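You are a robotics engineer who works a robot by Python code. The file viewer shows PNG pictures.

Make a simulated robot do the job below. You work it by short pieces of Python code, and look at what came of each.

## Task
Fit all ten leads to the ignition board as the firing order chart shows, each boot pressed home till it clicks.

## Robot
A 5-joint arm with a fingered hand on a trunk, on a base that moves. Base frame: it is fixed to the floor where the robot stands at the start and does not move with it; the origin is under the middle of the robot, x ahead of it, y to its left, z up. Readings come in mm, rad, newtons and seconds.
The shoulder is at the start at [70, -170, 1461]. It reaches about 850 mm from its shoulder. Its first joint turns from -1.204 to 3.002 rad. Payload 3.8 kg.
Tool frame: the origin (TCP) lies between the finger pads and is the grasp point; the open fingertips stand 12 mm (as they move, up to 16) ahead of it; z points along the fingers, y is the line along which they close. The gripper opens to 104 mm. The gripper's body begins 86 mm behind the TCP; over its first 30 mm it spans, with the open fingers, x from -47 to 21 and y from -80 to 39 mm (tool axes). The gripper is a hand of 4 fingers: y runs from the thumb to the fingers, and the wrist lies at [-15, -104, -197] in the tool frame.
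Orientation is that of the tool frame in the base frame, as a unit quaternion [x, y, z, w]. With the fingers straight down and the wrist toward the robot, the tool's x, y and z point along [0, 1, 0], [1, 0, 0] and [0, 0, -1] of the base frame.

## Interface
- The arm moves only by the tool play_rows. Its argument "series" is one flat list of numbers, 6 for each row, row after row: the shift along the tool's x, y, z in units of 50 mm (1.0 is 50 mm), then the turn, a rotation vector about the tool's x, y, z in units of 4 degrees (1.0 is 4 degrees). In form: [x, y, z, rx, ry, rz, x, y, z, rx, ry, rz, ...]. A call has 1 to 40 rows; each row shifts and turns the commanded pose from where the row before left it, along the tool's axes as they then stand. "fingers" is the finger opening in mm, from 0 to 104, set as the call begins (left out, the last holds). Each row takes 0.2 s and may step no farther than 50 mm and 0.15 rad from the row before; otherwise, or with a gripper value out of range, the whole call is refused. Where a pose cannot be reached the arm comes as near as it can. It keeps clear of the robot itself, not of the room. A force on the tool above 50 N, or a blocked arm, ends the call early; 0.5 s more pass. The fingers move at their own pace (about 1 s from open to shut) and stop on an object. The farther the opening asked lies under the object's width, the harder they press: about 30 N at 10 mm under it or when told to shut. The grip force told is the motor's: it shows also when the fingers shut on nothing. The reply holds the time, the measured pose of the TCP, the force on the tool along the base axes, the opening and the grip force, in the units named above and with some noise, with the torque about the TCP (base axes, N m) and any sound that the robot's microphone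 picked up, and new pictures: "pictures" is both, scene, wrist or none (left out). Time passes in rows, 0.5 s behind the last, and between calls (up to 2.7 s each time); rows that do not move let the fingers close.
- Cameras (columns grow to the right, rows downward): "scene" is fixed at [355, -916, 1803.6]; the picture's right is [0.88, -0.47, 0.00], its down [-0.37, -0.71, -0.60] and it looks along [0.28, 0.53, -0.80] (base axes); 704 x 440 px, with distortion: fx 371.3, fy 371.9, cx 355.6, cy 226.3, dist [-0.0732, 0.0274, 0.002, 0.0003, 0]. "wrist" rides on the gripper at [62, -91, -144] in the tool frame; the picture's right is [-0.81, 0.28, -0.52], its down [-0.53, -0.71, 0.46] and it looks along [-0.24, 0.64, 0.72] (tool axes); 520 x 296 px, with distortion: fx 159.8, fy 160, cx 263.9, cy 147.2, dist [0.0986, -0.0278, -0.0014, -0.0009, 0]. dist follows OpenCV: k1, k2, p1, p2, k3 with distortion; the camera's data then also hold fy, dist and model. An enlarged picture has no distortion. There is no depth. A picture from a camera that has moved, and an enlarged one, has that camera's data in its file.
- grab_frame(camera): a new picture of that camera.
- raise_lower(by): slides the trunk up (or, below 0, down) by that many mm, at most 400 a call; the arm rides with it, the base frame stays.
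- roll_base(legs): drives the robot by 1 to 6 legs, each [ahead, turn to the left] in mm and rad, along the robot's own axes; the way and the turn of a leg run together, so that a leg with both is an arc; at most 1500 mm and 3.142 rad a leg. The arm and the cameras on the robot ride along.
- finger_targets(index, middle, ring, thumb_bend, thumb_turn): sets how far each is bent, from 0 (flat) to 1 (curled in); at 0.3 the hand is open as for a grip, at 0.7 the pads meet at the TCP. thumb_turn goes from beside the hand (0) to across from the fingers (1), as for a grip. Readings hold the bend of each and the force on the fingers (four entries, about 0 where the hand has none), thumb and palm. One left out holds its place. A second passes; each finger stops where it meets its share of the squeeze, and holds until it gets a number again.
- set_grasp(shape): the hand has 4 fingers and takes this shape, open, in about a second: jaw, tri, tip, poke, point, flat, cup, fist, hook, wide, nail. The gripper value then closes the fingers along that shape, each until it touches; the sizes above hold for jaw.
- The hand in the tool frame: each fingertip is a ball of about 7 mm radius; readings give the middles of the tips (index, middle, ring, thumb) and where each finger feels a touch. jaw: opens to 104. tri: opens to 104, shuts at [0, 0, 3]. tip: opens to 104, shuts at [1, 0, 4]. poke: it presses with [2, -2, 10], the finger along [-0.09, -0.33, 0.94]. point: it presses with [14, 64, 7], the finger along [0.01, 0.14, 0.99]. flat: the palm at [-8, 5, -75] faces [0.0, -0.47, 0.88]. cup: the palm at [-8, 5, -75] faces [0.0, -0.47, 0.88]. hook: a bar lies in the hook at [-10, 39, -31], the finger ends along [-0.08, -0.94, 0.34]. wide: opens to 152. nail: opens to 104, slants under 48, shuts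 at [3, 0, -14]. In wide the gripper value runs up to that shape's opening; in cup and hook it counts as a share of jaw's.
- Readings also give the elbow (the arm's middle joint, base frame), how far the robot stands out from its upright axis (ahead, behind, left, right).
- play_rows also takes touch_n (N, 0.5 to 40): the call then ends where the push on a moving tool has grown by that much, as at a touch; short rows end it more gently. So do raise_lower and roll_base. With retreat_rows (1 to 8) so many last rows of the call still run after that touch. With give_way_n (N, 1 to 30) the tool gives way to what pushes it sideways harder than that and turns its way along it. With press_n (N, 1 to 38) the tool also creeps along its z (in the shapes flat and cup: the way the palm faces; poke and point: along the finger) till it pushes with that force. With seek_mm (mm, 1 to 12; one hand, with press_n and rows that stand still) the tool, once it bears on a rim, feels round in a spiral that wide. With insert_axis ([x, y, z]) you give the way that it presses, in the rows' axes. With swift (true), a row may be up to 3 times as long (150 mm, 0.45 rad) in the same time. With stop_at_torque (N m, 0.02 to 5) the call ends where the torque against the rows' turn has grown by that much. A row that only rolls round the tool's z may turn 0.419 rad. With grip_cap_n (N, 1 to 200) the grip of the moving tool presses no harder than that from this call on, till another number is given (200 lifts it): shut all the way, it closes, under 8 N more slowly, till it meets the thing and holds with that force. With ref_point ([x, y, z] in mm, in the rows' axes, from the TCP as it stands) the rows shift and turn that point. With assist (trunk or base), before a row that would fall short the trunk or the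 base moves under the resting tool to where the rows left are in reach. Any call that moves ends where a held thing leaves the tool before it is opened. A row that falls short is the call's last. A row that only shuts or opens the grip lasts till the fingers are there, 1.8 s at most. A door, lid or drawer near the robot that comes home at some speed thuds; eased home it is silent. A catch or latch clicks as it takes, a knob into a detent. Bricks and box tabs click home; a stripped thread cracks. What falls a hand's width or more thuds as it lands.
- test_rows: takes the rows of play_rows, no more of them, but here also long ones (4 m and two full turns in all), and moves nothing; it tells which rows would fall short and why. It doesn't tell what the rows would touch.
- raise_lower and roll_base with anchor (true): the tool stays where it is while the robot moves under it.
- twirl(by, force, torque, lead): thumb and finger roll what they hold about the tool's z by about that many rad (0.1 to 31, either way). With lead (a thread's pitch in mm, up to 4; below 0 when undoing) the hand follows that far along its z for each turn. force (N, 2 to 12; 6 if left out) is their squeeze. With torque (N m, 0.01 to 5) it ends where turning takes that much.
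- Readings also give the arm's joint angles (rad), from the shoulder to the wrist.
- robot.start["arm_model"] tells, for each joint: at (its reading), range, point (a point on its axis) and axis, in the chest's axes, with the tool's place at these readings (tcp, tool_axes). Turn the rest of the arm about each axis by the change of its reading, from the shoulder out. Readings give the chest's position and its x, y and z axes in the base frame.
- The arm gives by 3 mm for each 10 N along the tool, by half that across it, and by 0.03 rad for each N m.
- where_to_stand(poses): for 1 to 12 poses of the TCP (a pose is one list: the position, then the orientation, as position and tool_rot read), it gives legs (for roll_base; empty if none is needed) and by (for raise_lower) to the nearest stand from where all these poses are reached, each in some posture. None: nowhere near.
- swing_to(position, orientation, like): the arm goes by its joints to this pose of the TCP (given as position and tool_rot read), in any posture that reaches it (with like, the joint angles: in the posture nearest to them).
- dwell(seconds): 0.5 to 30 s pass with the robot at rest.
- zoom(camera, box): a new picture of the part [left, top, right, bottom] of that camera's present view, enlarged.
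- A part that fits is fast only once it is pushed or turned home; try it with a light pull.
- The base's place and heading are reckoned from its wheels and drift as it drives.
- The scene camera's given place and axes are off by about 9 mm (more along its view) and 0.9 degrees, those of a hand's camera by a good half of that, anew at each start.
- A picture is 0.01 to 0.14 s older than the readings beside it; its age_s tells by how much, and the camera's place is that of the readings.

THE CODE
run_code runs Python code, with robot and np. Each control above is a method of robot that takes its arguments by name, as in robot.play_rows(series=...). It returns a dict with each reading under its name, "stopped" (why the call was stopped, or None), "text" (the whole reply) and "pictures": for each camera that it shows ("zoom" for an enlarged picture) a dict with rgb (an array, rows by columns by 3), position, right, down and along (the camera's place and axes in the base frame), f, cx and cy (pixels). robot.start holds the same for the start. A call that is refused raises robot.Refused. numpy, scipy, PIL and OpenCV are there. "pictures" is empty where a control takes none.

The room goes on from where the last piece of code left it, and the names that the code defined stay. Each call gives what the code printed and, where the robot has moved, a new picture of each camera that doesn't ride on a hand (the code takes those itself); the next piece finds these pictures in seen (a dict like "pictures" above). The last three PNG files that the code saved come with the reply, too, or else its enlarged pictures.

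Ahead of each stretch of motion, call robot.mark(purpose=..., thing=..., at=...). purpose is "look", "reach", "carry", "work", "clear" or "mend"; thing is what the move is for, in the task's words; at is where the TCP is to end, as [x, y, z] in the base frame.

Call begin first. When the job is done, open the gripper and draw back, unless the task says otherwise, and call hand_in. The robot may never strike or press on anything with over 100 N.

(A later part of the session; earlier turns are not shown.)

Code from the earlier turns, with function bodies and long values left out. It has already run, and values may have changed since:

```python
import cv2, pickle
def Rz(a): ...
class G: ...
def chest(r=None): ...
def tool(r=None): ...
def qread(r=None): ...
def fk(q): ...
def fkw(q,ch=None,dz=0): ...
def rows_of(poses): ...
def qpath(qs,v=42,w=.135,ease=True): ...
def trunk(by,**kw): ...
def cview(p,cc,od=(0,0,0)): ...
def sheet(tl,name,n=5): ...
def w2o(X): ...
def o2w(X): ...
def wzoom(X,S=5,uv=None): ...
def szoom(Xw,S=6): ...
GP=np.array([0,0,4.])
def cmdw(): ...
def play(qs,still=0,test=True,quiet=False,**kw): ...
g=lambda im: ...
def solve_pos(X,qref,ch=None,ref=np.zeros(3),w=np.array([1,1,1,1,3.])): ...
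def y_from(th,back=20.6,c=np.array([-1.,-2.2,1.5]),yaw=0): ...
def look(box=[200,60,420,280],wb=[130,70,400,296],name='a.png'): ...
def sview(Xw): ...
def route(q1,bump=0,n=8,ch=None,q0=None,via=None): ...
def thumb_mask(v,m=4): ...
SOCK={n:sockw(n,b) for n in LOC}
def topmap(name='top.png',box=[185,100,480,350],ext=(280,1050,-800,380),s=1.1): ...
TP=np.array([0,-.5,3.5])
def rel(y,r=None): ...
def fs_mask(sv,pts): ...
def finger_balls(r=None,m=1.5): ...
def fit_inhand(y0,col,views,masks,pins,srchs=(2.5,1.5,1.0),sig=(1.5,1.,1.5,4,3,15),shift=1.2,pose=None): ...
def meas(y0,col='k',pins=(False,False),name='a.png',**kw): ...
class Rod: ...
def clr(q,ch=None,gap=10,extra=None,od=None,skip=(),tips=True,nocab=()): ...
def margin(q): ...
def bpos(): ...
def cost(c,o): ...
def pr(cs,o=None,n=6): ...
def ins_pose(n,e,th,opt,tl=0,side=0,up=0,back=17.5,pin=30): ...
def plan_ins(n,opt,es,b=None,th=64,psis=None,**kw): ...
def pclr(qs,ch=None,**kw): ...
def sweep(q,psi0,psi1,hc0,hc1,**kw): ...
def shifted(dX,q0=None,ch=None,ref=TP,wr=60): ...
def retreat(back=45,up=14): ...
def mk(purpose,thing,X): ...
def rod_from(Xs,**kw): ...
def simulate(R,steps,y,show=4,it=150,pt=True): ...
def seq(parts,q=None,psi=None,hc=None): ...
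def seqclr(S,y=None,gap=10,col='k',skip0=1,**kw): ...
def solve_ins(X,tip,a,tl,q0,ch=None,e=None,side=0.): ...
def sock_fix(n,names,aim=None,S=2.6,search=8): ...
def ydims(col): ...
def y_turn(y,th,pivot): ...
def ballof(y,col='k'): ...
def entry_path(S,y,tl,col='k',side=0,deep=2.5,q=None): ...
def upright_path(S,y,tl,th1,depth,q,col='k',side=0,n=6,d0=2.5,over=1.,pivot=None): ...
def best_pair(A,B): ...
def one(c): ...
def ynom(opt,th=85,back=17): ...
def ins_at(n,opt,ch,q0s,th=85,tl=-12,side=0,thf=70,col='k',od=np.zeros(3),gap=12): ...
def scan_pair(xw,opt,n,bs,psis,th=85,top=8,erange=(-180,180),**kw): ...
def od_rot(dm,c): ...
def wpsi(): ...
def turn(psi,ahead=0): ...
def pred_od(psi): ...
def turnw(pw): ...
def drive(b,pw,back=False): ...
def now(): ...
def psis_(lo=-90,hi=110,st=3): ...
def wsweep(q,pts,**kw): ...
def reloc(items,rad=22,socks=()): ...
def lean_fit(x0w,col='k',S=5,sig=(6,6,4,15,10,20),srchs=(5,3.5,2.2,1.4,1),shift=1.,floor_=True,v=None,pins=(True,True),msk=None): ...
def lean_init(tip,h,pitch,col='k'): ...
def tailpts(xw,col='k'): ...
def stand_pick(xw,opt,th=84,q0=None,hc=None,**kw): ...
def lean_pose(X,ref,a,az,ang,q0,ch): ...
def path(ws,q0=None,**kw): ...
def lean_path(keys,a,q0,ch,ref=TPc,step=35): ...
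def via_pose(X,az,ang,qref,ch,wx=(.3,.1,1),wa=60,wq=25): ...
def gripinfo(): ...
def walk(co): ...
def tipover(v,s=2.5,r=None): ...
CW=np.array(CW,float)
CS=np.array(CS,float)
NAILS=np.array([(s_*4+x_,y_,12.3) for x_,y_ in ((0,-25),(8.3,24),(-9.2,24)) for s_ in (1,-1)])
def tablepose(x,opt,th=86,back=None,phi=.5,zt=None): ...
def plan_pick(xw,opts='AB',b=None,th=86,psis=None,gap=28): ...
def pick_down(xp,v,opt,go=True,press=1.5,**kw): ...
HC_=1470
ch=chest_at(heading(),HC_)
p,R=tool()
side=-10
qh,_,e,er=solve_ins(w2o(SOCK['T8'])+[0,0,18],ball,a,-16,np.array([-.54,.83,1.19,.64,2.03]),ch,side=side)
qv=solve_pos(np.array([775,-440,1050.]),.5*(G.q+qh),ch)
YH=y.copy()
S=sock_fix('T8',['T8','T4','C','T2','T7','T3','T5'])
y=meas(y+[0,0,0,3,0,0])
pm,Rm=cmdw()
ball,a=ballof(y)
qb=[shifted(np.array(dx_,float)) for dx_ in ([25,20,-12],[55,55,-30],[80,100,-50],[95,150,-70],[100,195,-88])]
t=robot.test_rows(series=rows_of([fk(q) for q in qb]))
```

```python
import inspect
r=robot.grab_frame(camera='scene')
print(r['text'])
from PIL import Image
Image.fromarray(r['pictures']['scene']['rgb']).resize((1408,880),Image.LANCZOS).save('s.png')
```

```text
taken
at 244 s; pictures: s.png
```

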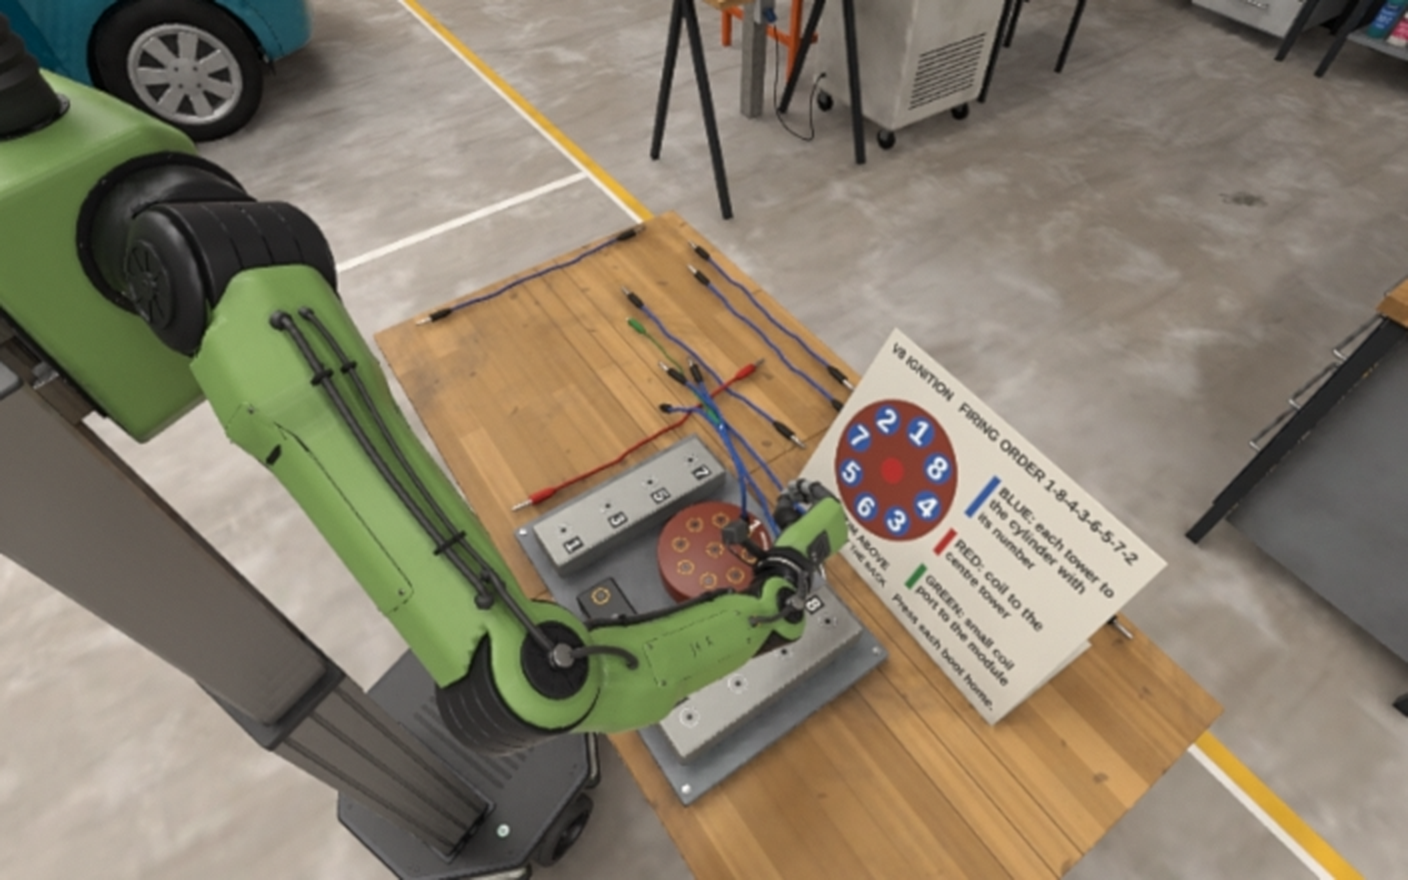

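```python
def ang(r):
    out=[]
    ft=r.get('fingertips'); tc=r.get('touch')
    if not tc: return ''
    for i,nm in ((0,'i'),(1,'m'),(3,'t')):
        try:
            t=tc[i]
            if t is None or isinstance(t,str) or len(t)!=3: continue
            d=np.array(t,float)-np.array(ft[i]); out.append('%s z%+.0f x%+.0f r%.1f tip(%.1f,%.1f,%.1f)'%(nm,np.degrees(np.arctan2(d[2],abs(d[1]))),np.degrees(np.arctan2(d[0],abs(d[1]))),np.linalg.norm(d),*ft[i]))
        except Exception as e: pass
    return ' | '.join(out)
for i,r in enumerate(G.log):
    if r.get('finger_force',0)>1.5 or r.get('shape')=='nail': print(i,r['time_s'],r['shape'],'gap',r['finger_gap'],'F',[round(x) for x in r['finger forces']],'z',round(r['position'][2]),ang(r))
```

```text
9 17.3 tip gap 10.0 F [2, 0, 0, 0, 1, 0] z 872 i z+78 x+68 r2.2 tip(-0.3,11.5,5.3) | t z+0 x-4 r6.5 tip(-0.3,-15.6,2.8)
10 19.2 tip gap 11.0 F [13, 0, 0, 0, 13, 0] z 940 i z-14 x-17 r4.8 tip(1.5,10.1,3.6) | t z-3 x+1 r6.3 tip(0.3,-14.5,2.7)
11 20.6 tip gap 11.0 F [13, 0, 0, 0, 13, 0] z 1010 i z-12 x-11 r4.8 tip(1.5,10.1,3.6) | t z-11 x-7 r5.3 tip(0.3,-14.5,2.7)
12 25.6 tip gap 10.8 F [12, 0, 0, 0, 12, 0] z 1289 i z-4 x-1 r4.4 tip(1.5,10.1,3.6) | t z-6 x+0 r4.8 tip(0.9,-13.9,2.3)
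13 41.8 tip gap 10.9 F [11, 0, 0, 0, 12, 0] z 1289 i z-44 x-4 r3.8 tip(2.2,9.9,3.6) | t z-23 x-4 r5.0 tip(1.7,-12.3,2.2)
14 48.7 tip gap 1.9 F [7, 1, 0, 0, 2, 0] z 1084 i z-79 x+23 r17.7 tip(2.6,2.4,3.7) | m z+81 x-37 r28.2 tip(-8.0,-1.6,-59.4) | t z-81 x+5 r20.1 tip(-0.4,-6.8,1.4)
15 52.1 tip gap 0.5 F [7, 0, 0, 0, 4, 0] z 877 i z-80 x+31 r18.5 tip(2.9,1.6,3.0) | t z-81 x+35 r20.2 tip(-0.1,-8.2,2.0)
24 75.0 tri gap 7.1 F [12, 0, 0, 0, 0, 0] z 878 i z+8 x+6 r4.2 tip(5.4,12.4,3.1)
30 86.7 tip gap 18.8 F [2, 0, 0, 0, 2, 0] z 873 i z+6 x-4 r4.5 tip(1.5,11.8,3.2) | t z+17 x-7 r5.4 tip(1.0,-12.5,2.0)
31 88.1 tip gap 12.6 F [10, 0, 0, 0, 9, 0] z 874 i z+32 x-13 r4.6 tip(1.0,9.6,2.7) | t z+25 x+0 r5.3 tip(-0.2,-10.7,2.0)
32 89.5 tip gap 8.9 F [10, 0, 0, 0, 9, 0] z 919 i z+0 x-9 r3.9 tip(3.2,10.0,4.5) | t z+29 x+13 r5.5 tip(-0.2,-10.7,2.0)
33 93.2 tip gap 0.0 F [0, 0, 0, 0, 0, 0] z 1041 
34 94.6 tip gap 0.0 F [0, 0, 0, 0, 0, 0] z 1041 
39 102.8 tip gap 8.9 F [26, 0, 0, 0, 26, 0] z 958 i z+21 x+22 r3.3 tip(0.5,8.8,2.8) | t z+7 x+12 r5.0 tip(0.5,-13.0,2.2)
40 107.0 tip gap 0.1 F [0, 0, 0, 0, 0, 0] z 1027 
41 110.9 tip gap 0.1 F [0, 0, 0, 0, 0, 0] z 1028 
48 127.1 tip gap 8.8 F [13, 0, 0, 0, 10, 0] z 870 i z+34 x+15 r4.2 tip(1.0,11.2,4.9) | t z-3 x-3 r5.1 tip(-0.3,-14.4,3.0)
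49 131.0 tip gap 9.9 F [6, 0, 0, 0, 6, 0] z 1042 i z+19 x-5 r4.7 tip(0.5,10.6,3.5) | t z+1 x+1 r6.3 tip(0.1,-15.1,3.1)
50 134.3 tip gap 8.7 F [6, 0, 0, 0, 6, 0] z 1041 i z+8 x-13 r4.4 tip(0.5,10.6,3.5) | t z+5 x+5 r6.3 tip(0.1,-15.1,3.1)
51 135.7 tip gap 8.7 F [6, 0, 0, 0, 6, 0] z 1108 i z+14 x-12 r4.1 tip(0.5,10.6,3.5) | t z+6 x+6 r6.3 tip(0.1,-15.1,3.1)
52 138.0 tip gap 6.6 F [6, 0, 0, 0, 5, 0] z 958 i z+5 x-18 r4.8 tip(1.6,11.6,4.9) | t z+1 x+8 r4.1 tip(0.4,-13.8,3.3)
58 147.1 tri gap 10.0 F [11, 8, 0, 0, 21, 0] z 960 i z+1 x-3 r4.4 tip(6.4,11.3,4.1) | m z+30 x+4 r4.6 tip(-9.1,10.1,2.8) | t z+20 x-10 r4.8 tip(0.0,-13.1,1.8)
59 150.4 tri gap 10.0 F [9, 11, 0, 0, 21, 0] z 1056 i z+7 x+0 r4.8 tip(6.4,11.3,4.1) | m z+24 x-4 r4.4 tip(-9.1,10.1,2.8) | t z+25 x+5 r4.0 tip(-1.2,-12.5,1.7)
60 151.6 tri gap 10.0 F [10, 11, 0, 0, 21, 0] z 1011 i z+18 x-8 r4.3 tip(6.4,11.3,4.1) | m z+26 x-6 r4.4 tip(-9.1,10.1,2.8) | t z+16 x+7 r4.4 tip(-1.2,-12.5,1.7)
61 153.5 tri gap 10.0 F [9, 11, 0, 0, 20, 0] z 991 i z+18 x+7 r4.0 tip(6.4,11.3,4.1) | m z+22 x+1 r5.0 tip(-9.1,10.1,2.8) | t z+25 x+1 r4.3 tip(-1.2,-12.5,1.7)
62 155.3 tri gap 9.6 F [11, 7, 0, 0, 18, 0] z 986 i z-7 x+7 r4.8 tip(6.4,11.3,4.1) | m z+57 x+24 r4.8 tip(-8.4,8.6,3.4) | t z+33 x+17 r5.3 tip(-1.2,-12.5,1.7)
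63 157.1 tri gap 9.5 F [10, 7, 0, 0, 18, 0] z 978 i z-4 x+27 r4.8 tip(6.4,11.3,4.1) | m z+70 x+62 r7.7 tip(-8.4,8.6,3.4) | t z+37 x+15 r4.7 tip(0.2,-11.9,1.2)
64 158.6 tri gap 9.1 F [11, 8, 0, 0, 19, 0] z 970 i z+5 x+18 r5.7 tip(8.6,11.2,3.7) | m z+68 x+58 r8.5 tip(-8.4,8.6,3.4) | t z+24 x+18 r4.1 tip(0.9,-12.2,2.3)
65 160.0 tri gap 9.0 F [10, 7, 1, 0, 21, 0] z 964 i z+2 x+5 r3.6 tip(10.3,10.1,3.9) | m z+70 x+51 r8.1 tip(-8.4,8.6,3.4) | t z+18 x+21 r4.4 tip(0.9,-12.2,2.3)
66 161.3 tri gap 9.0 F [10, 7, 0, 0, 18, 0] z 965 i z+14 x-5 r4.6 tip(10.3,10.1,3.9) | m z+67 x+49 r7.9 tip(-8.4,8.6,3.4) | t z+30 x+7 r4.4 tip(0.4,-11.8,2.2)
67 162.4 tri gap 6.5 F [10, 7, 0, 0, 15, 0] z 969 i z+36 x+10 r4.3 tip(4.7,7.5,2.9) | m z+67 x+63 r9.4 tip(-9.2,8.2,2.6) | t z+37 x+16 r4.5 tip(-2.6,-11.4,1.9)
72 177.1 tri gap 9.1 F [10, 10, 0, 0, 21, 0] z 872 i z-10 x-22 r4.3 tip(9.2,10.6,4.9) | m z-3 x-1 r4.2 tip(-8.6,11.5,4.2) | t z+12 x-15 r4.6 tip(0.5,-13.6,3.0)
73 179.8 tri gap 9.6 F [11, 11, 0, 0, 21, 0] z 1054 i z-10 x-10 r4.5 tip(7.6,11.3,4.4) | m z+12 x+0 r5.2 tip(-8.8,11.8,2.9) | t z+11 x-12 r4.4 tip(0.5,-13.6,3.0)
74 183.8 tri gap 8.9 F [11, 10, 0, 0, 20, 0] z 1061 i z-6 x-28 r4.4 tip(7.8,10.9,4.0) | m z+4 x+0 r5.9 tip(-8.8,11.8,2.9) | t z+4 x-9 r4.9 tip(-0.3,-13.2,3.0)
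75 186.9 tri gap 8.4 F [9, 11, 0, 0, 20, 0] z 1058 i z+3 x-1 r4.3 tip(9.6,11.1,4.8) | m z+25 x+3 r4.1 tip(-8.4,10.7,3.4) | t z+27 x+4 r4.8 tip(-1.0,-12.3,2.4)
76 190.0 tri gap 8.4 F [7, 8, 0, 0, 16, 0] z 1015 i z+27 x-10 r4.0 tip(8.8,10.3,3.8) | m z+20 x-9 r4.2 tip(-9.7,9.5,3.9) | t z+18 x-22 r5.0 tip(0.4,-13.1,2.7)
77 192.2 tri gap 0.0 F [0, 0, 0, 0, 0, 0] z 992 
78 194.9 tri gap 0.0 F [0, 0, 0, 0, 0, 0] z 1130 
85 216.4 tri gap 9.2 F [6, 4, 0, 0, 9, 0] z 874 i z-6 x+13 r3.2 tip(8.3,8.3,5.1) | m z-11 x-2 r4.9 tip(-8.9,11.1,4.1) | t z+1 x-1 r6.0 tip(0.2,-15.9,3.5)
86 217.8 tri gap 8.4 F [6, 4, 0, 0, 10, 0] z 941 i z+3 x+6 r5.4 tip(7.9,9.5,5.7) | m z+5 x-7 r5.3 tip(-8.9,11.1,4.1) | t z+14 x+12 r6.0 tip(-1.5,-16.8,2.9)
87 221.5 tri gap 0.0 F [0, 0, 0, 0, 0, 0] z 1156 
88 222.8 nail gap 97.2 F [0, 0, 0, 0, 0, 0] z 1156 
89 227.3 nail gap 25.9 F [0, 0, 0, 0, 0, 0] z 1027 
96 237.8 tri gap 12.3 F [5, 5, 0, 0, 10, 0] z 873 i z+5 x-1 r4.4 tip(9.2,11.5,3.6) | m z+13 x-10 r5.3 tip(-8.2,13.2,3.5) | t z+6 x-12 r4.8 tip(0.0,-13.0,3.6)
97 239.7 tri gap 8.5 F [10, 9, 0, 0, 20, 0] z 956 i z+25 x+12 r4.1 tip(9.2,11.5,3.6) | m z+17 x-6 r3.9 tip(-9.9,11.6,3.7) | t z+8 x+3 r5.6 tip(0.0,-12.0,3.6)
98 242.3 tri gap 8.5 F [7, 10, 0, 0, 17, 0] z 1028 i z+23 x-2 r5.1 tip(8.0,11.2,4.3) | m z+14 x-16 r4.4 tip(-9.3,11.0,4.0) | t z+32 x-13 r5.3 tip(1.3,-11.0,2.3)
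at 244 s; pictures: none, as the robot has not moved
```

```python
for i in (88,89,90,91): print(i,{k:G.log[i][k] for k in ('shape','finger_gap','bend','fingertips','position')})
p,R=tool()
v=wzoom(p+R@np.array([0,0,-8.]),6)
Image.fromarray(cv2.resize(g(v['rgb']),None,fx=2.5,fy=2.5,interpolation=cv2.INTER_CUBIC)).save('a.png')
sv=sview(o2w(p+R@np.array([0,0,-20.])))
Image.fromarray(cv2.resize(g(sv['rgb']),None,fx=2,fy=2,interpolation=cv2.INTER_CUBIC)).save('b.png')
print(NAILS, TP, GP)
import os; print([f for f in os.listdir('.')])
print([k for k in vars(G)])
```

```text
88 {'shape': 'nail', 'finger_gap': 97.2, 'bend': [0.32, 0.92, 0.95, 0.32, 0.97], 'fingertips': [[1.8, 56.5, 3.2], [-8.6, -5.6, -42.9], [-25.3, -7.1, -56.3], [0.4, -55.1, 2.9]], 'position': [609.7, -138.0, 1155.6]}
89 {'shape': 'nail', 'finger_gap': 25.9, 'bend': [0.71, 0.93, 0.95, 0.5, 1.0], 'fingertips': [[1.8, 19.4, -13.6], [-9.1, -3.5, -47.1], [-25.4, -7.3, -55.0], [1.4, -20.5, -15.2]], 'position': [708.5, -108.6, 1027.3]}
90 {'shape': 'tri', 'finger_gap': 95.3, 'bend': [0.32, 0.35, 0.95, 0.34, 0.97], 'fingertips': [[7.1, 56.3, 4.4], [-8.7, 53.4, 5.1], [-25.4, -7.3, -55.0], [1.4, -57.4, 1.8]], 'position': [708.6, -108.5, 1027.4]}
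91 {'shape': 'tri', 'finger_gap': 93.9, 'bend': [0.3, 0.3, 0.95, 0.36, 0.98], 'fingertips': [[9.1, 59.6, 2.8], [-8.5, 58.8, 3.9], [-25.4, -7.3, -55.0], [0.8, -60.2, 1.0]], 'position': [729.8, -378.3, 1028.6]}
[[  4.  -25.   12.3]
 [ -4.  -25.   12.3]
 [ 12.3  24.   12.3]
 [  4.3  24.   12.3]
 [ -5.2  24.   12.3]
 [-13.2  24.   12.3]] [ 0.  -0.5  3.5] [0. 0. 4.]
['now.json', 'W1.png', '.link', '.new', 'a.png', 'top.png', '.mark', 'leads.png', 'c.png', 's.png', 'h.png', 'w.png', '.shown', 'board.png', 'chart.png', 'printed.txt', 'W0.png', 'W2.png', 'pics', 'S0.png', 'b.png']
['__module__', '__firstlineno__', '__static_attributes__', '__dict__', '__weakref__', '__doc__', 'last', 'cmd', 'q', 'log', 'od', 'him', 'sv', 'wv', 'gain', 'od_before', 'done', 'vh', 'aim', 'hq', 'M', 'sim', 'tl', 'v', 'svv', 'cab', 'vb']
at 244 s; pictures: a.png, b.png
```

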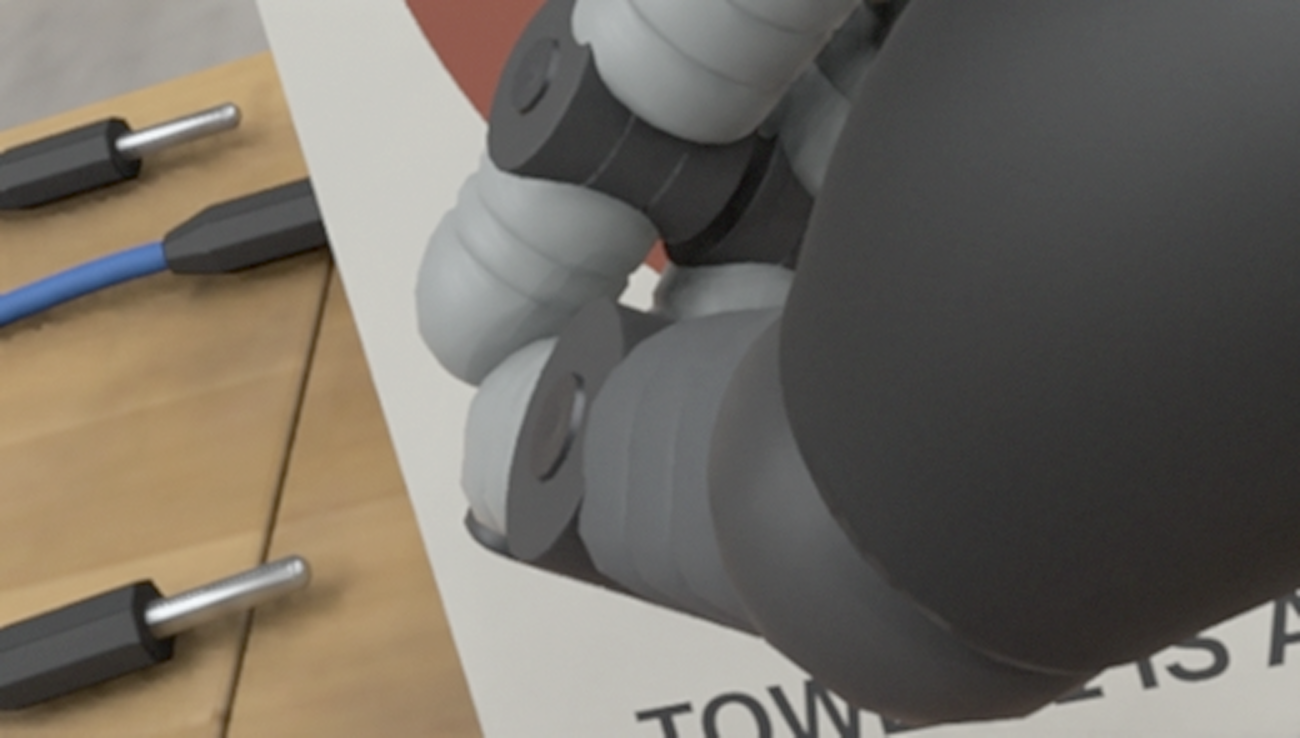

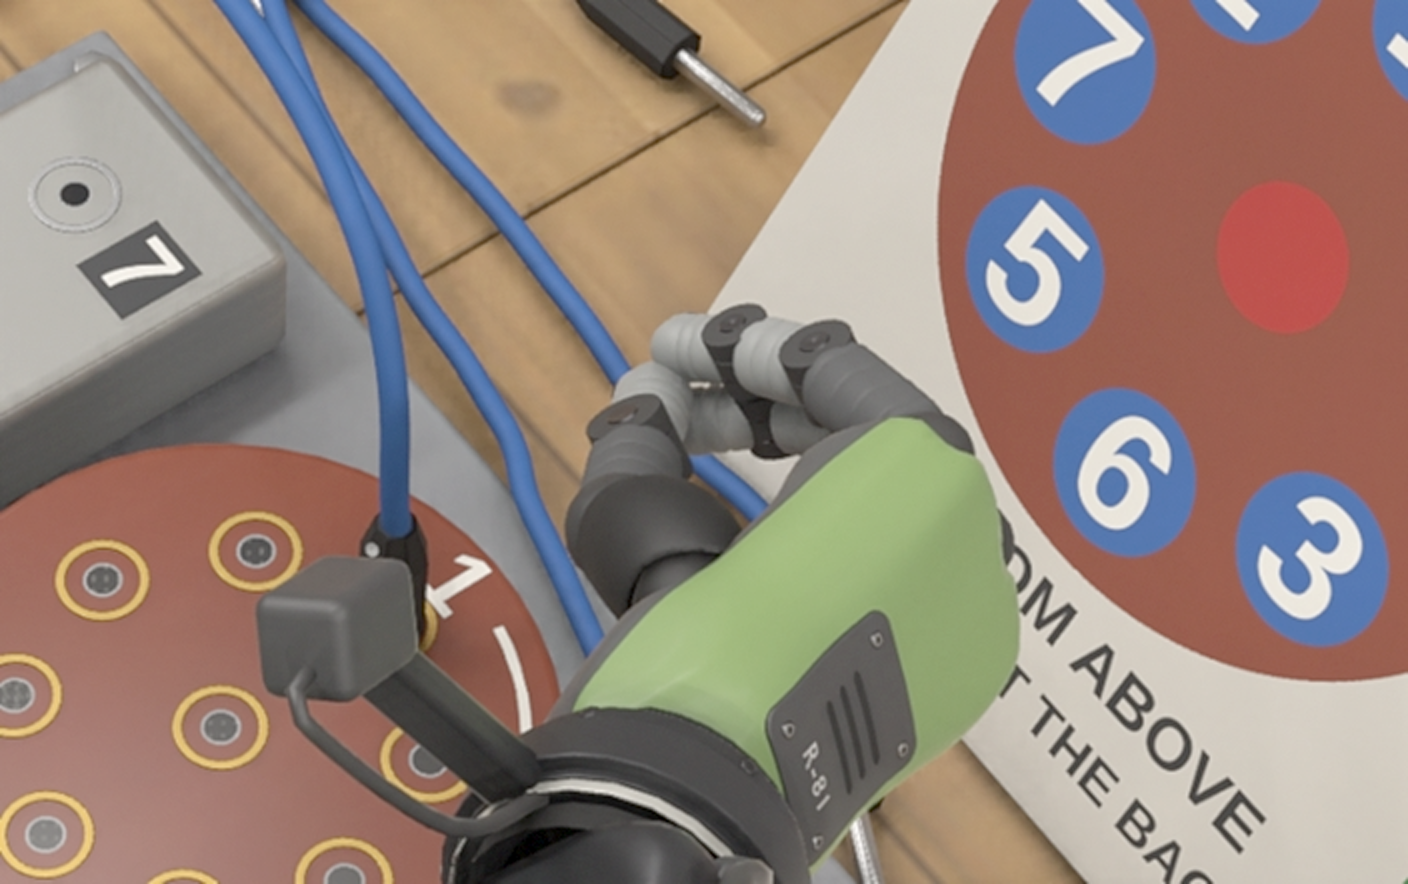

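```python
L=sorted(os.listdir('pics'),key=lambda f:os.path.getmtime('pics/'+f)); print(len(L)); print(L[-45:])
```

```text
852
['232_scene.json', '213_zoom.png', '334_scene.png', '144_zoom.png', '026_zoom.png', '139_scene.json', '355_zoom.png', '387_zoom.png', '386_zoom.png', '005_zoom.json', '015_zoom.png', '124_zoom.png', '473_zoom.png', '178_zoom.png', '485_zoom.json', '429_scene.json', '320_zoom.json', '445_zoom.json', '231_zoom.png', '001_scene.json', '305_zoom.png', '535_wrist.json', '586_zoom.png', '394_zoom.png', '562_zoom.json', '068_zoom.json', '541_zoom.json', '443_scene.json', '377_zoom.json', '509_zoom.json', '545_zoom.png', '506_zoom.json', '125_zoom.json', '584_scene.json', '463_zoom.png', '432_zoom.png', '368_wrist.json', '257_scene.json', '294_zoom.png', '131_zoom.json', '363_scene.json', '031_zoom.png', '545_zoom.json', '542_zoom.png', '123_zoom.png']
at 244 s; pictures: none, as the robot has not moved
```

```python
L=sorted([f for f in os.listdir('pics') if f.endswith('.png')]); print(L[-60:])
tl=[]
for f in L[-60:]:
    im=cv2.resize(np.array(Image.open('pics/'+f).convert('RGB')),(220,138)); cv2.putText(im,f[:-4],(2,14),0,.5,(255,255,0),1); tl.append(im)
sheet(tl,'a.png',n=8)
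```

```text
['507_zoom.png', '508_scene.png', '509_zoom.png', '510_zoom.png', '511_zoom.png', '512_zoom.png', '513_zoom.png', '514_zoom.png', '515_zoom.png', '519_zoom.png', '520_zoom.png', '521_scene.png', '524_zoom.png', '525_scene.png', '528_zoom.png', '529_zoom.png', '533_scene.png', '534_zoom.png', '535_wrist.png', '536_zoom.png', '537_zoom.png', '541_zoom.png', '542_zoom.png', '543_scene.png', '544_zoom.png', '545_zoom.png', '546_zoom.png', '547_zoom.png', '548_zoom.png', '549_zoom.png', '550_zoom.png', '551_zoom.png', '552_zoom.png', '553_zoom.png', '554_zoom.png', '555_zoom.png', '556_zoom.png', '558_scene.png', '562_zoom.png', '563_zoom.png', '564_scene.png', '567_zoom.png', '568_scene.png', '570_zoom.png', '571_zoom.png', '572_scene.png', '574_zoom.png', '575_zoom.png', '577_zoom.png', '578_zoom.png', '581_zoom.png', '582_zoom.png', '583_zoom.png', '584_scene.png', '585_zoom.png', '586_zoom.png', '588_scene.png', '589_scene.png', '590_zoom.png', '591_zoom.png']
at 244 s; pictures: a.png
```

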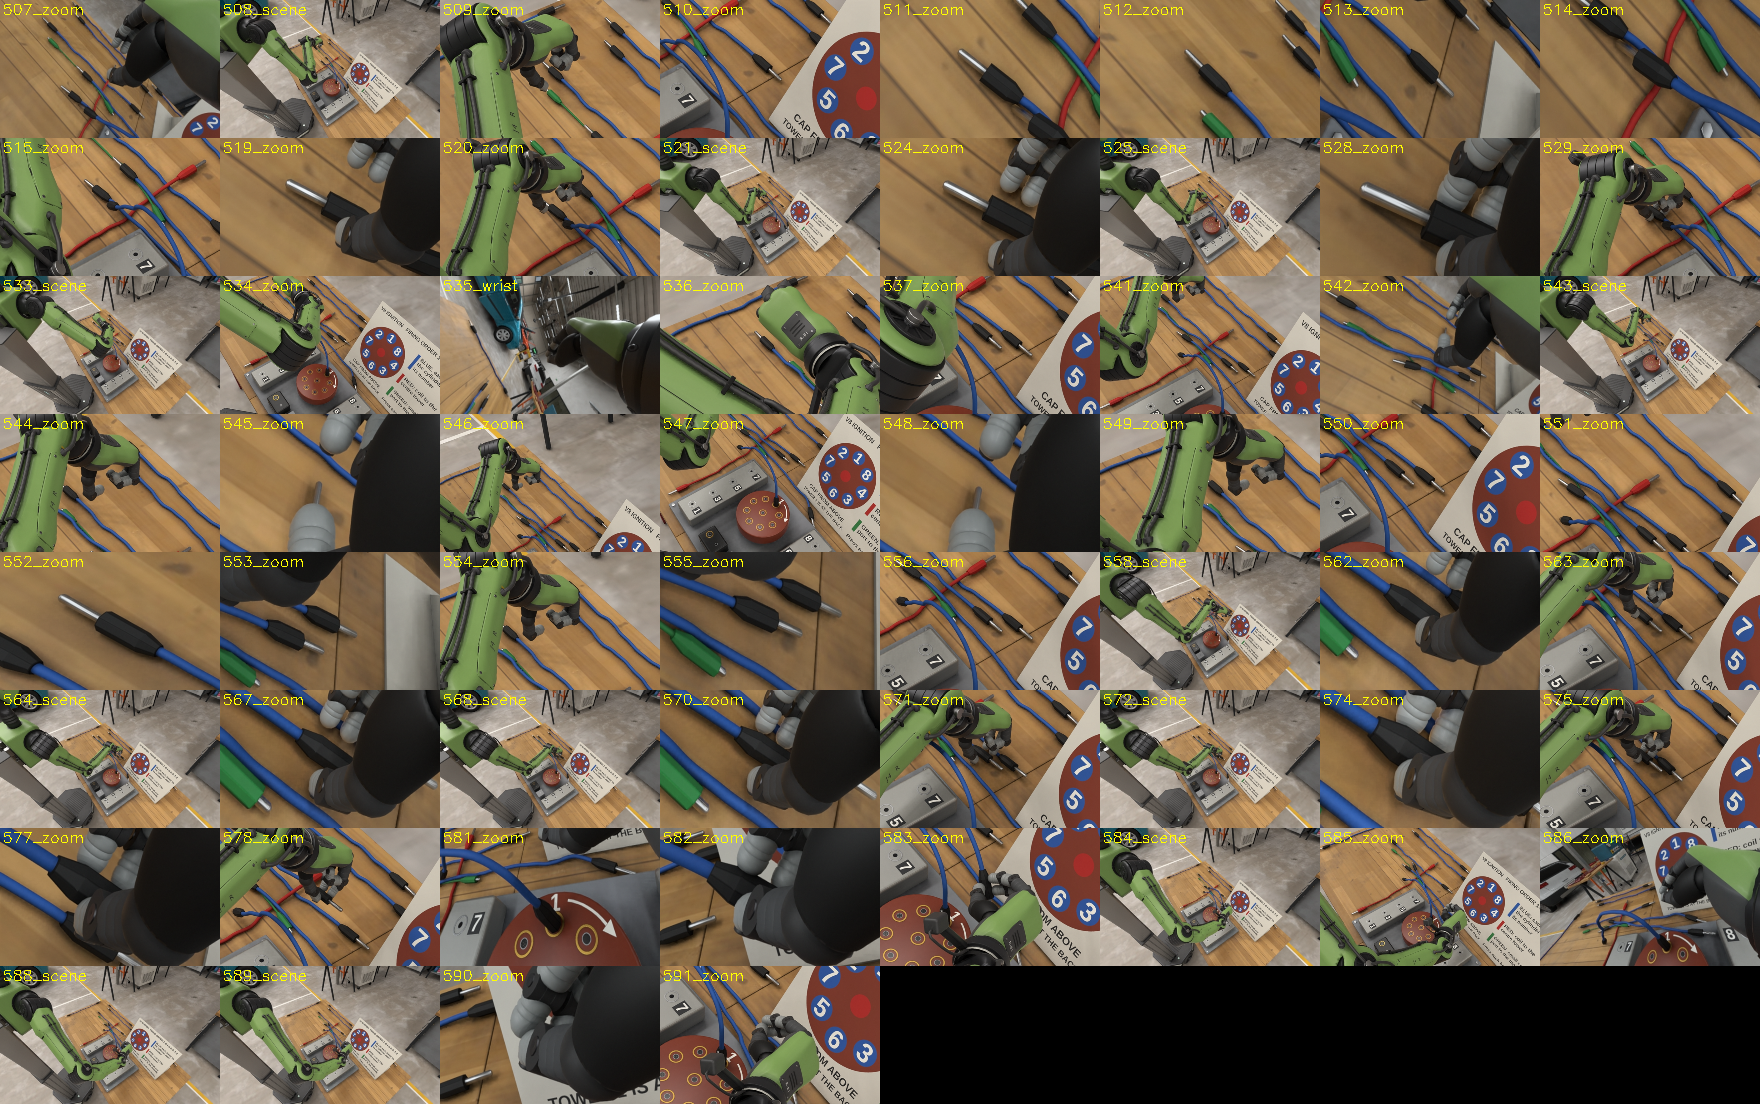

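```python
def ld(f,s=1.): 
    im=g(np.array(Image.open('pics/'+f+'.png').convert('RGB'))); return cv2.resize(im,None,fx=s,fy=s,interpolation=cv2.INTER_CUBIC)
a=ld('549_zoom'); print(a.shape)
Image.fromarray(cv2.resize(a[80:380,230:620],None,fx=3.5,fy=3.5,interpolation=cv2.INTER_CUBIC)).save('a.png')
Image.fromarray(np.vstack([np.hstack([ld('548_zoom',1.5),ld('574_zoom',1.5)]),np.hstack([ld('577_zoom',1.5),ld('582_zoom',1.5)])])).save('b.png')
```

```text
(442, 704, 3)
at 244 s; pictures: a.png, b.png
```

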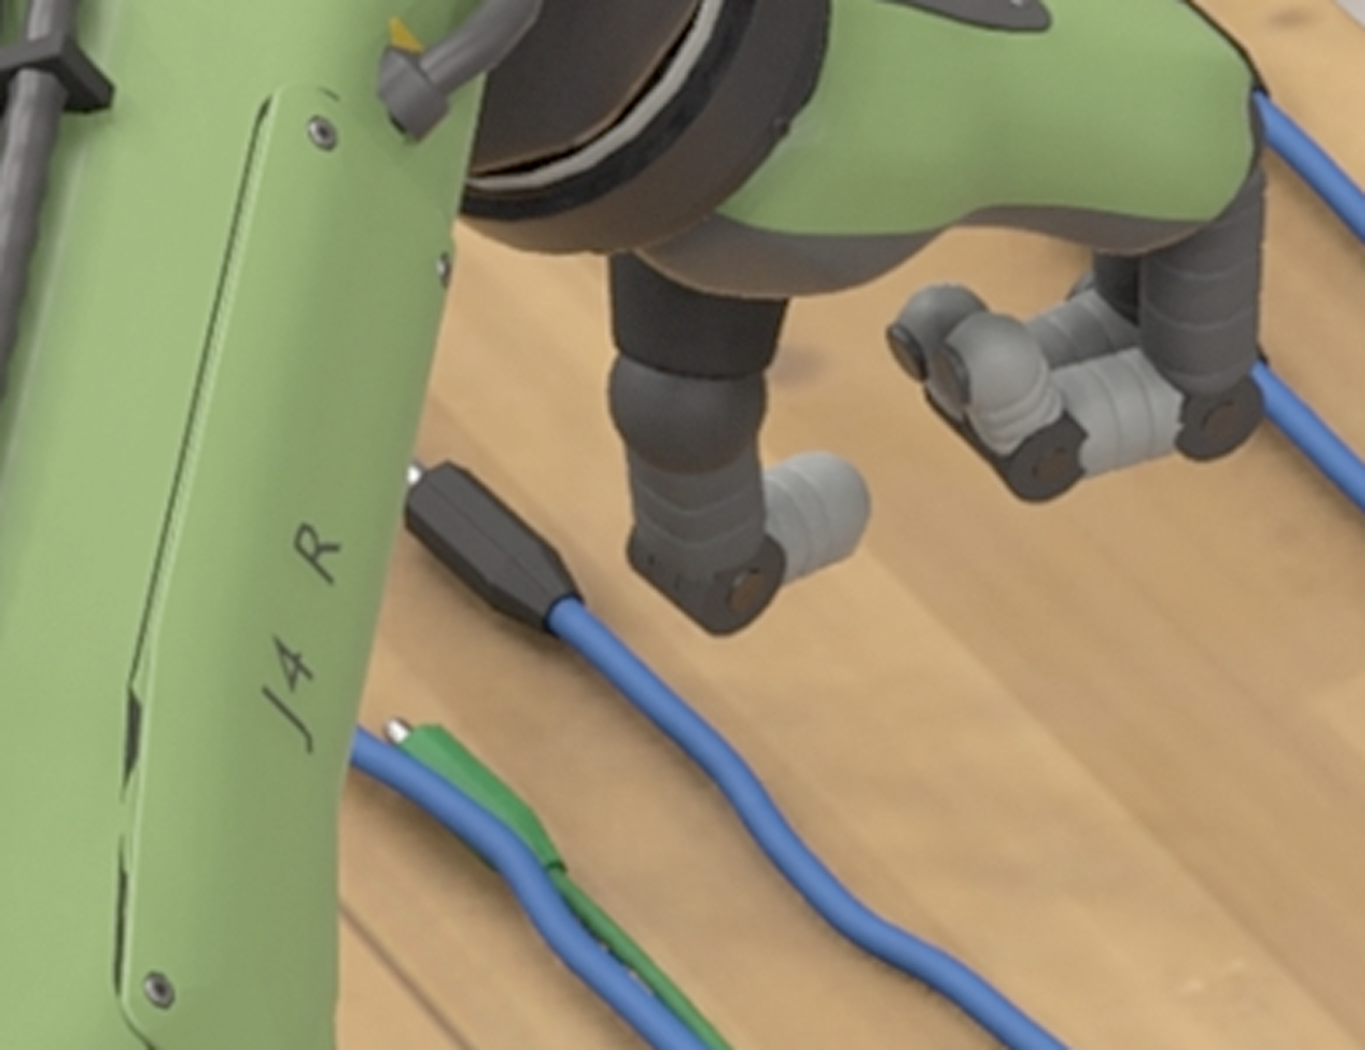

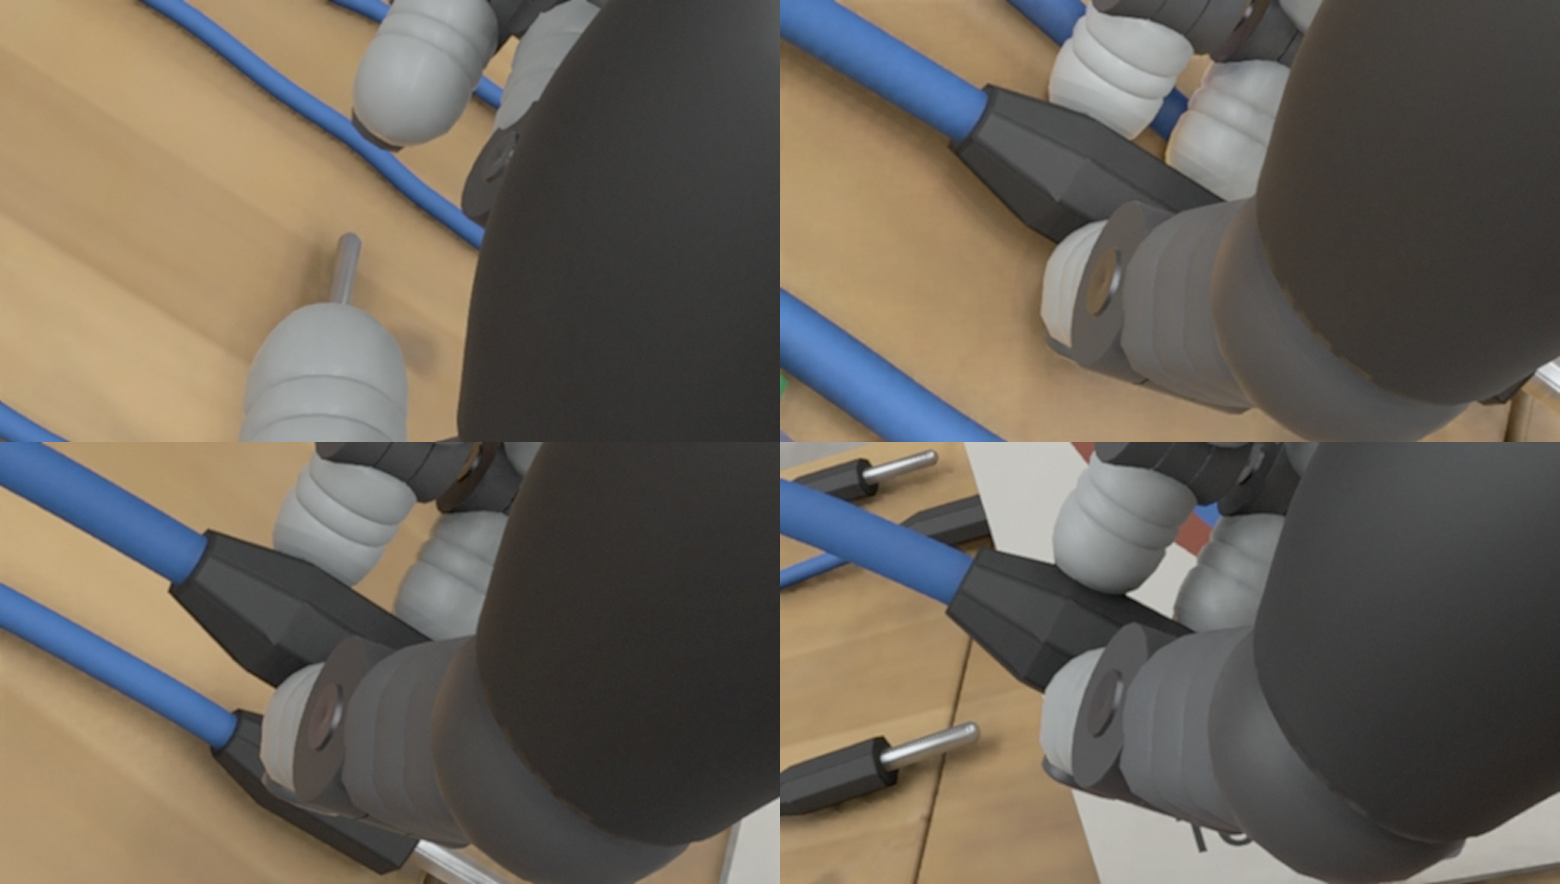

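```python
sv=szoom(np.array([720,-110,870.]))
Image.fromarray(cv2.resize(g(sv['rgb']),None,fx=2,fy=2,interpolation=cv2.INTER_CUBIC)).save('a.png')
im=topmap()
r=robot.grab_frame(camera='wrist'); Image.fromarray(cv2.resize(g(r['pictures']['wrist']['rgb']),None,fx=2.5,fy=2.5,interpolation=cv2.INTER_CUBIC)).save('w.png')
print(G.od,bpos(),wpsi())
```

```text
[5.32 4.73 0.28] [ 103.3  -290.14] 28.146798244720713
at 244 s; pictures: a.png, top.png, w.png
```

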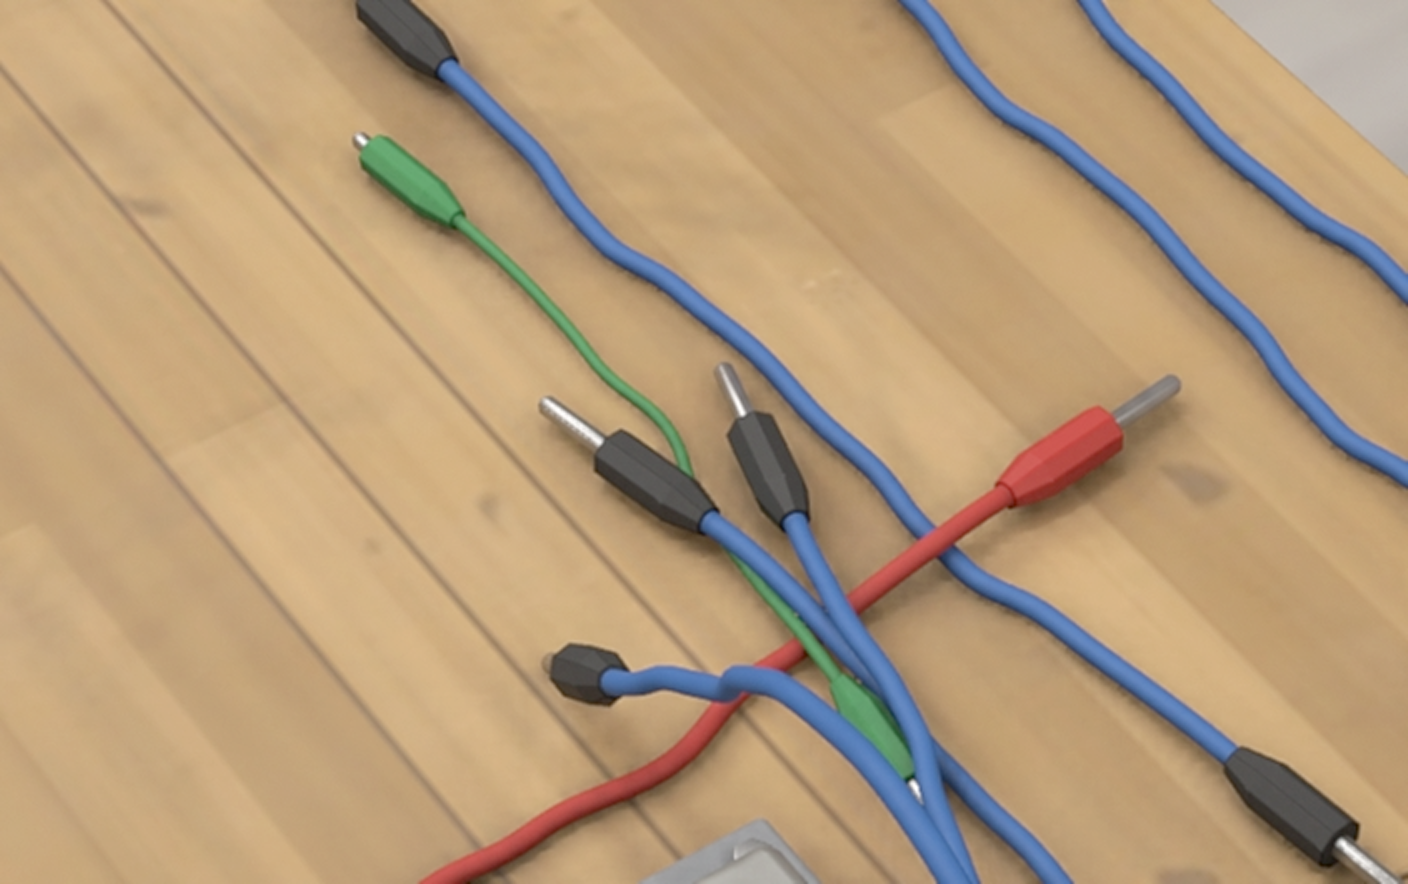

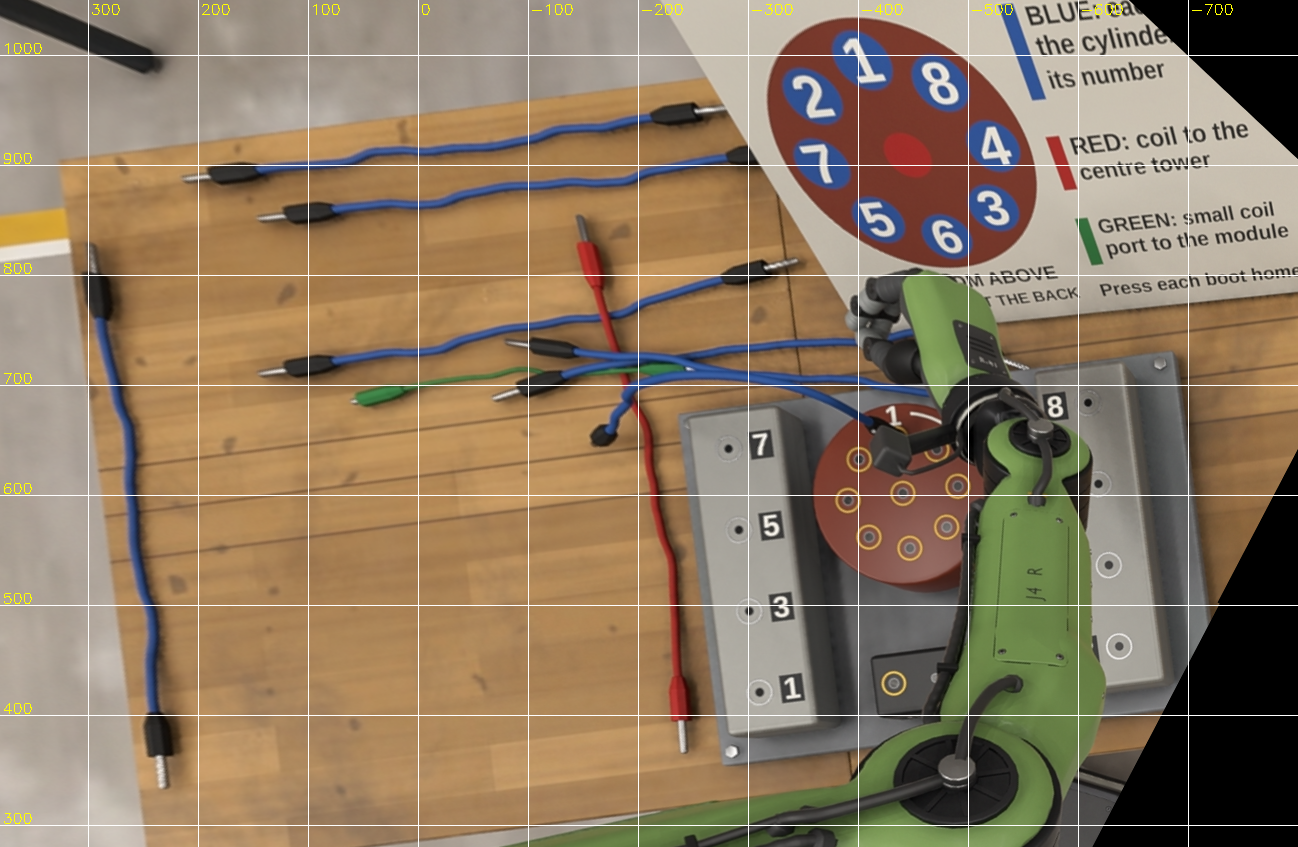

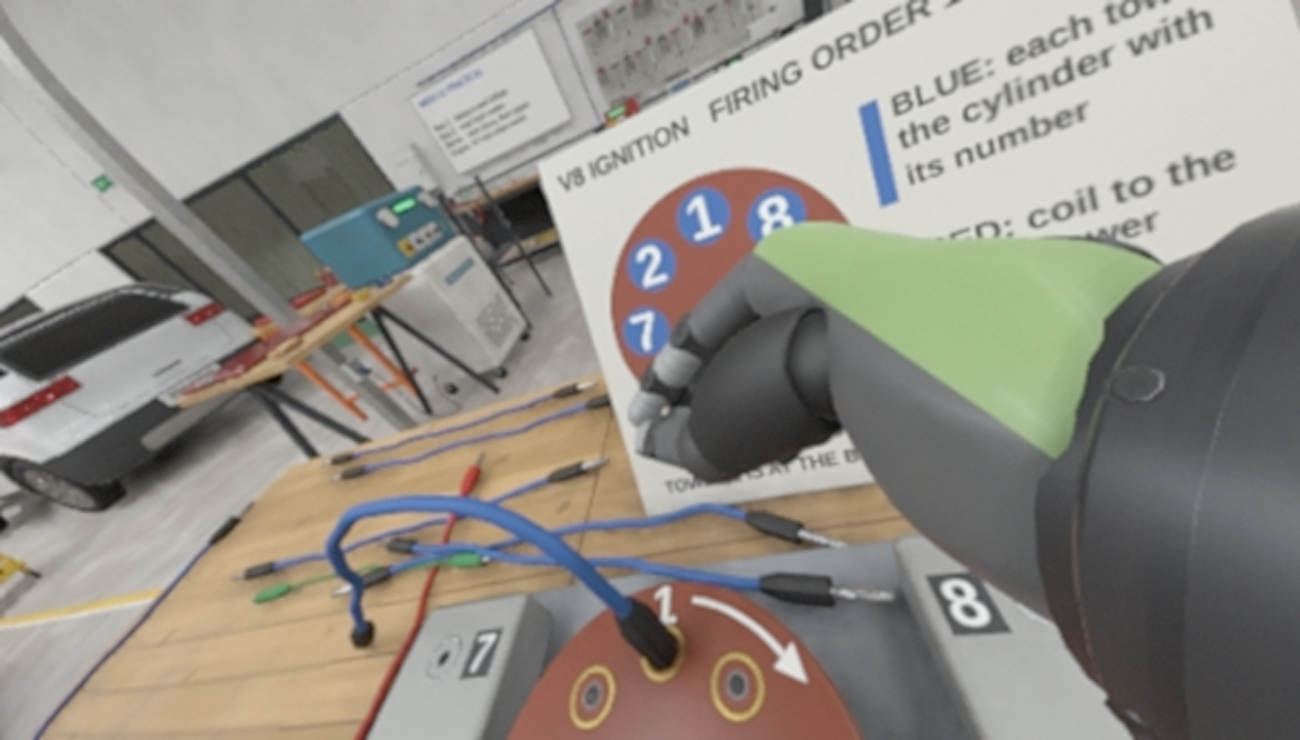

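```python
import json
def ldv(n,cc,r):
    j=json.load(open('pics/%s.json'%n)); p={k:(np.array(x,float) if isinstance(x,list) else x) for k,x in j.items()}; p['rgb']=np.array(Image.open('pics/%s.png'%n).convert('RGB'))
    p=cview(p,cc); p['r']=r; p['cache']={}; return p
def toodo(p):
    B=Rz(-G.od[2]/1000); q=dict(p); q['position']=w2o(p['position'])
    for a in ('right','down','along'): q[a]=B@p[a]
    return q
tl=[]
for w,s,i in (('574_zoom','575_zoom',96),('577_zoom','578_zoom',97),('582_zoom','583_zoom',98)):
    r=G.log[i]; v=ldv(w,CW,r); sv=toodo(ldv(s,CS,r)); best=None
    for z0 in (4,7):
      for ro in (0,22):
        y0=y_from(86,17,np.array([0,-.5,z0])); y0[5]=ro
        y,sh,n,res=fit_inhand(y0,'k',[v,sv],[thumb_mask(v,m=-6),fs_mask(sv,finger_balls(r,m=-1))],(False,True),sig=(3,1.,4,8,5,40))
        print(i,z0,ro,y,sh,n,res)
        if best is None or res<best[0]: best=(res,y,G.tl)
    rel(best[1],r); tl+=best[2]
sheet(tl,'a.png',n=4)
```

```text
96 4 0 [-17.26  -0.41   4.9   88.97   0.46  -7.74] [0.38 0.48 0.52] [89, 134] 0.33
96 4 22 [-17.33  -0.27   5.54  90.14  -0.83  29.16] [0.55 0.68 0.66] [89, 133] 0.44
96 7 0 [-17.3   -0.33   5.1   88.65   0.57  -7.33] [0.25 0.56 0.53] [88, 137] 0.26
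96 7 22 [-17.39  -0.37   5.67  88.95  -0.39  28.06] [0.1  0.69 0.61] [89, 136] 0.42
   index back 26.4 boot outward by 0.9 side 12.1
   middle back 9.0 boot outward by 1.4 side 13.6
   thumb back 17.5 boot outward by 1.1 side -12.5
97 4 0 [-17.76  -1.01   5.31  90.42  -1.34  -8.58] [0.45 0.13 0.2 ] [85, 142] 0.3
97 4 22 [-17.67  -0.95   5.8   90.71  -2.02  30.33] [0.58 0.3  0.31] [86, 140] 0.23
97 7 0 [-17.8   -0.89   5.51  90.39  -1.34  -8.36] [0.38 0.25 0.25] [85, 142] 0.3
97 7 22 [-17.71  -0.81   6.01  90.65  -1.98  30.18] [0.51 0.42 0.36] [87, 140] 0.24
   index back 27.3 boot outward by 2.5 side 11.5
   middle back 8.2 boot outward by 2.2 side 12.3
   thumb back 17.2 boot outward by 2.4 side -11.7
98 4 0 [-19.21  -0.07   6.82  98.52  -2.65  19.64] [-0.15  0.12 -0.03] [74, 90] 0.26
98 4 22 [-19.3   -0.03   6.89  98.59  -2.72  18.32] [-0.27  0.17  0.06] [74, 93] 0.31
98 7 0 [-19.19  -0.07   6.8   98.78  -2.79  19.77] [-0.26 -0.03 -0.12] [74, 87] 0.27
98 7 22 [-19.32   0.05   7.    98.85  -2.85  18.23] [-0.39  0.03 -0.04] [74, 90] 0.35
   index back 27.0 boot outward by 6.5 side 10.0
   middle back 9.9 boot outward by 4.3 side 10.6
   thumb back 19.1 boot outward by 7.5 side -11.8
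at 244 s; pictures: a.png
```

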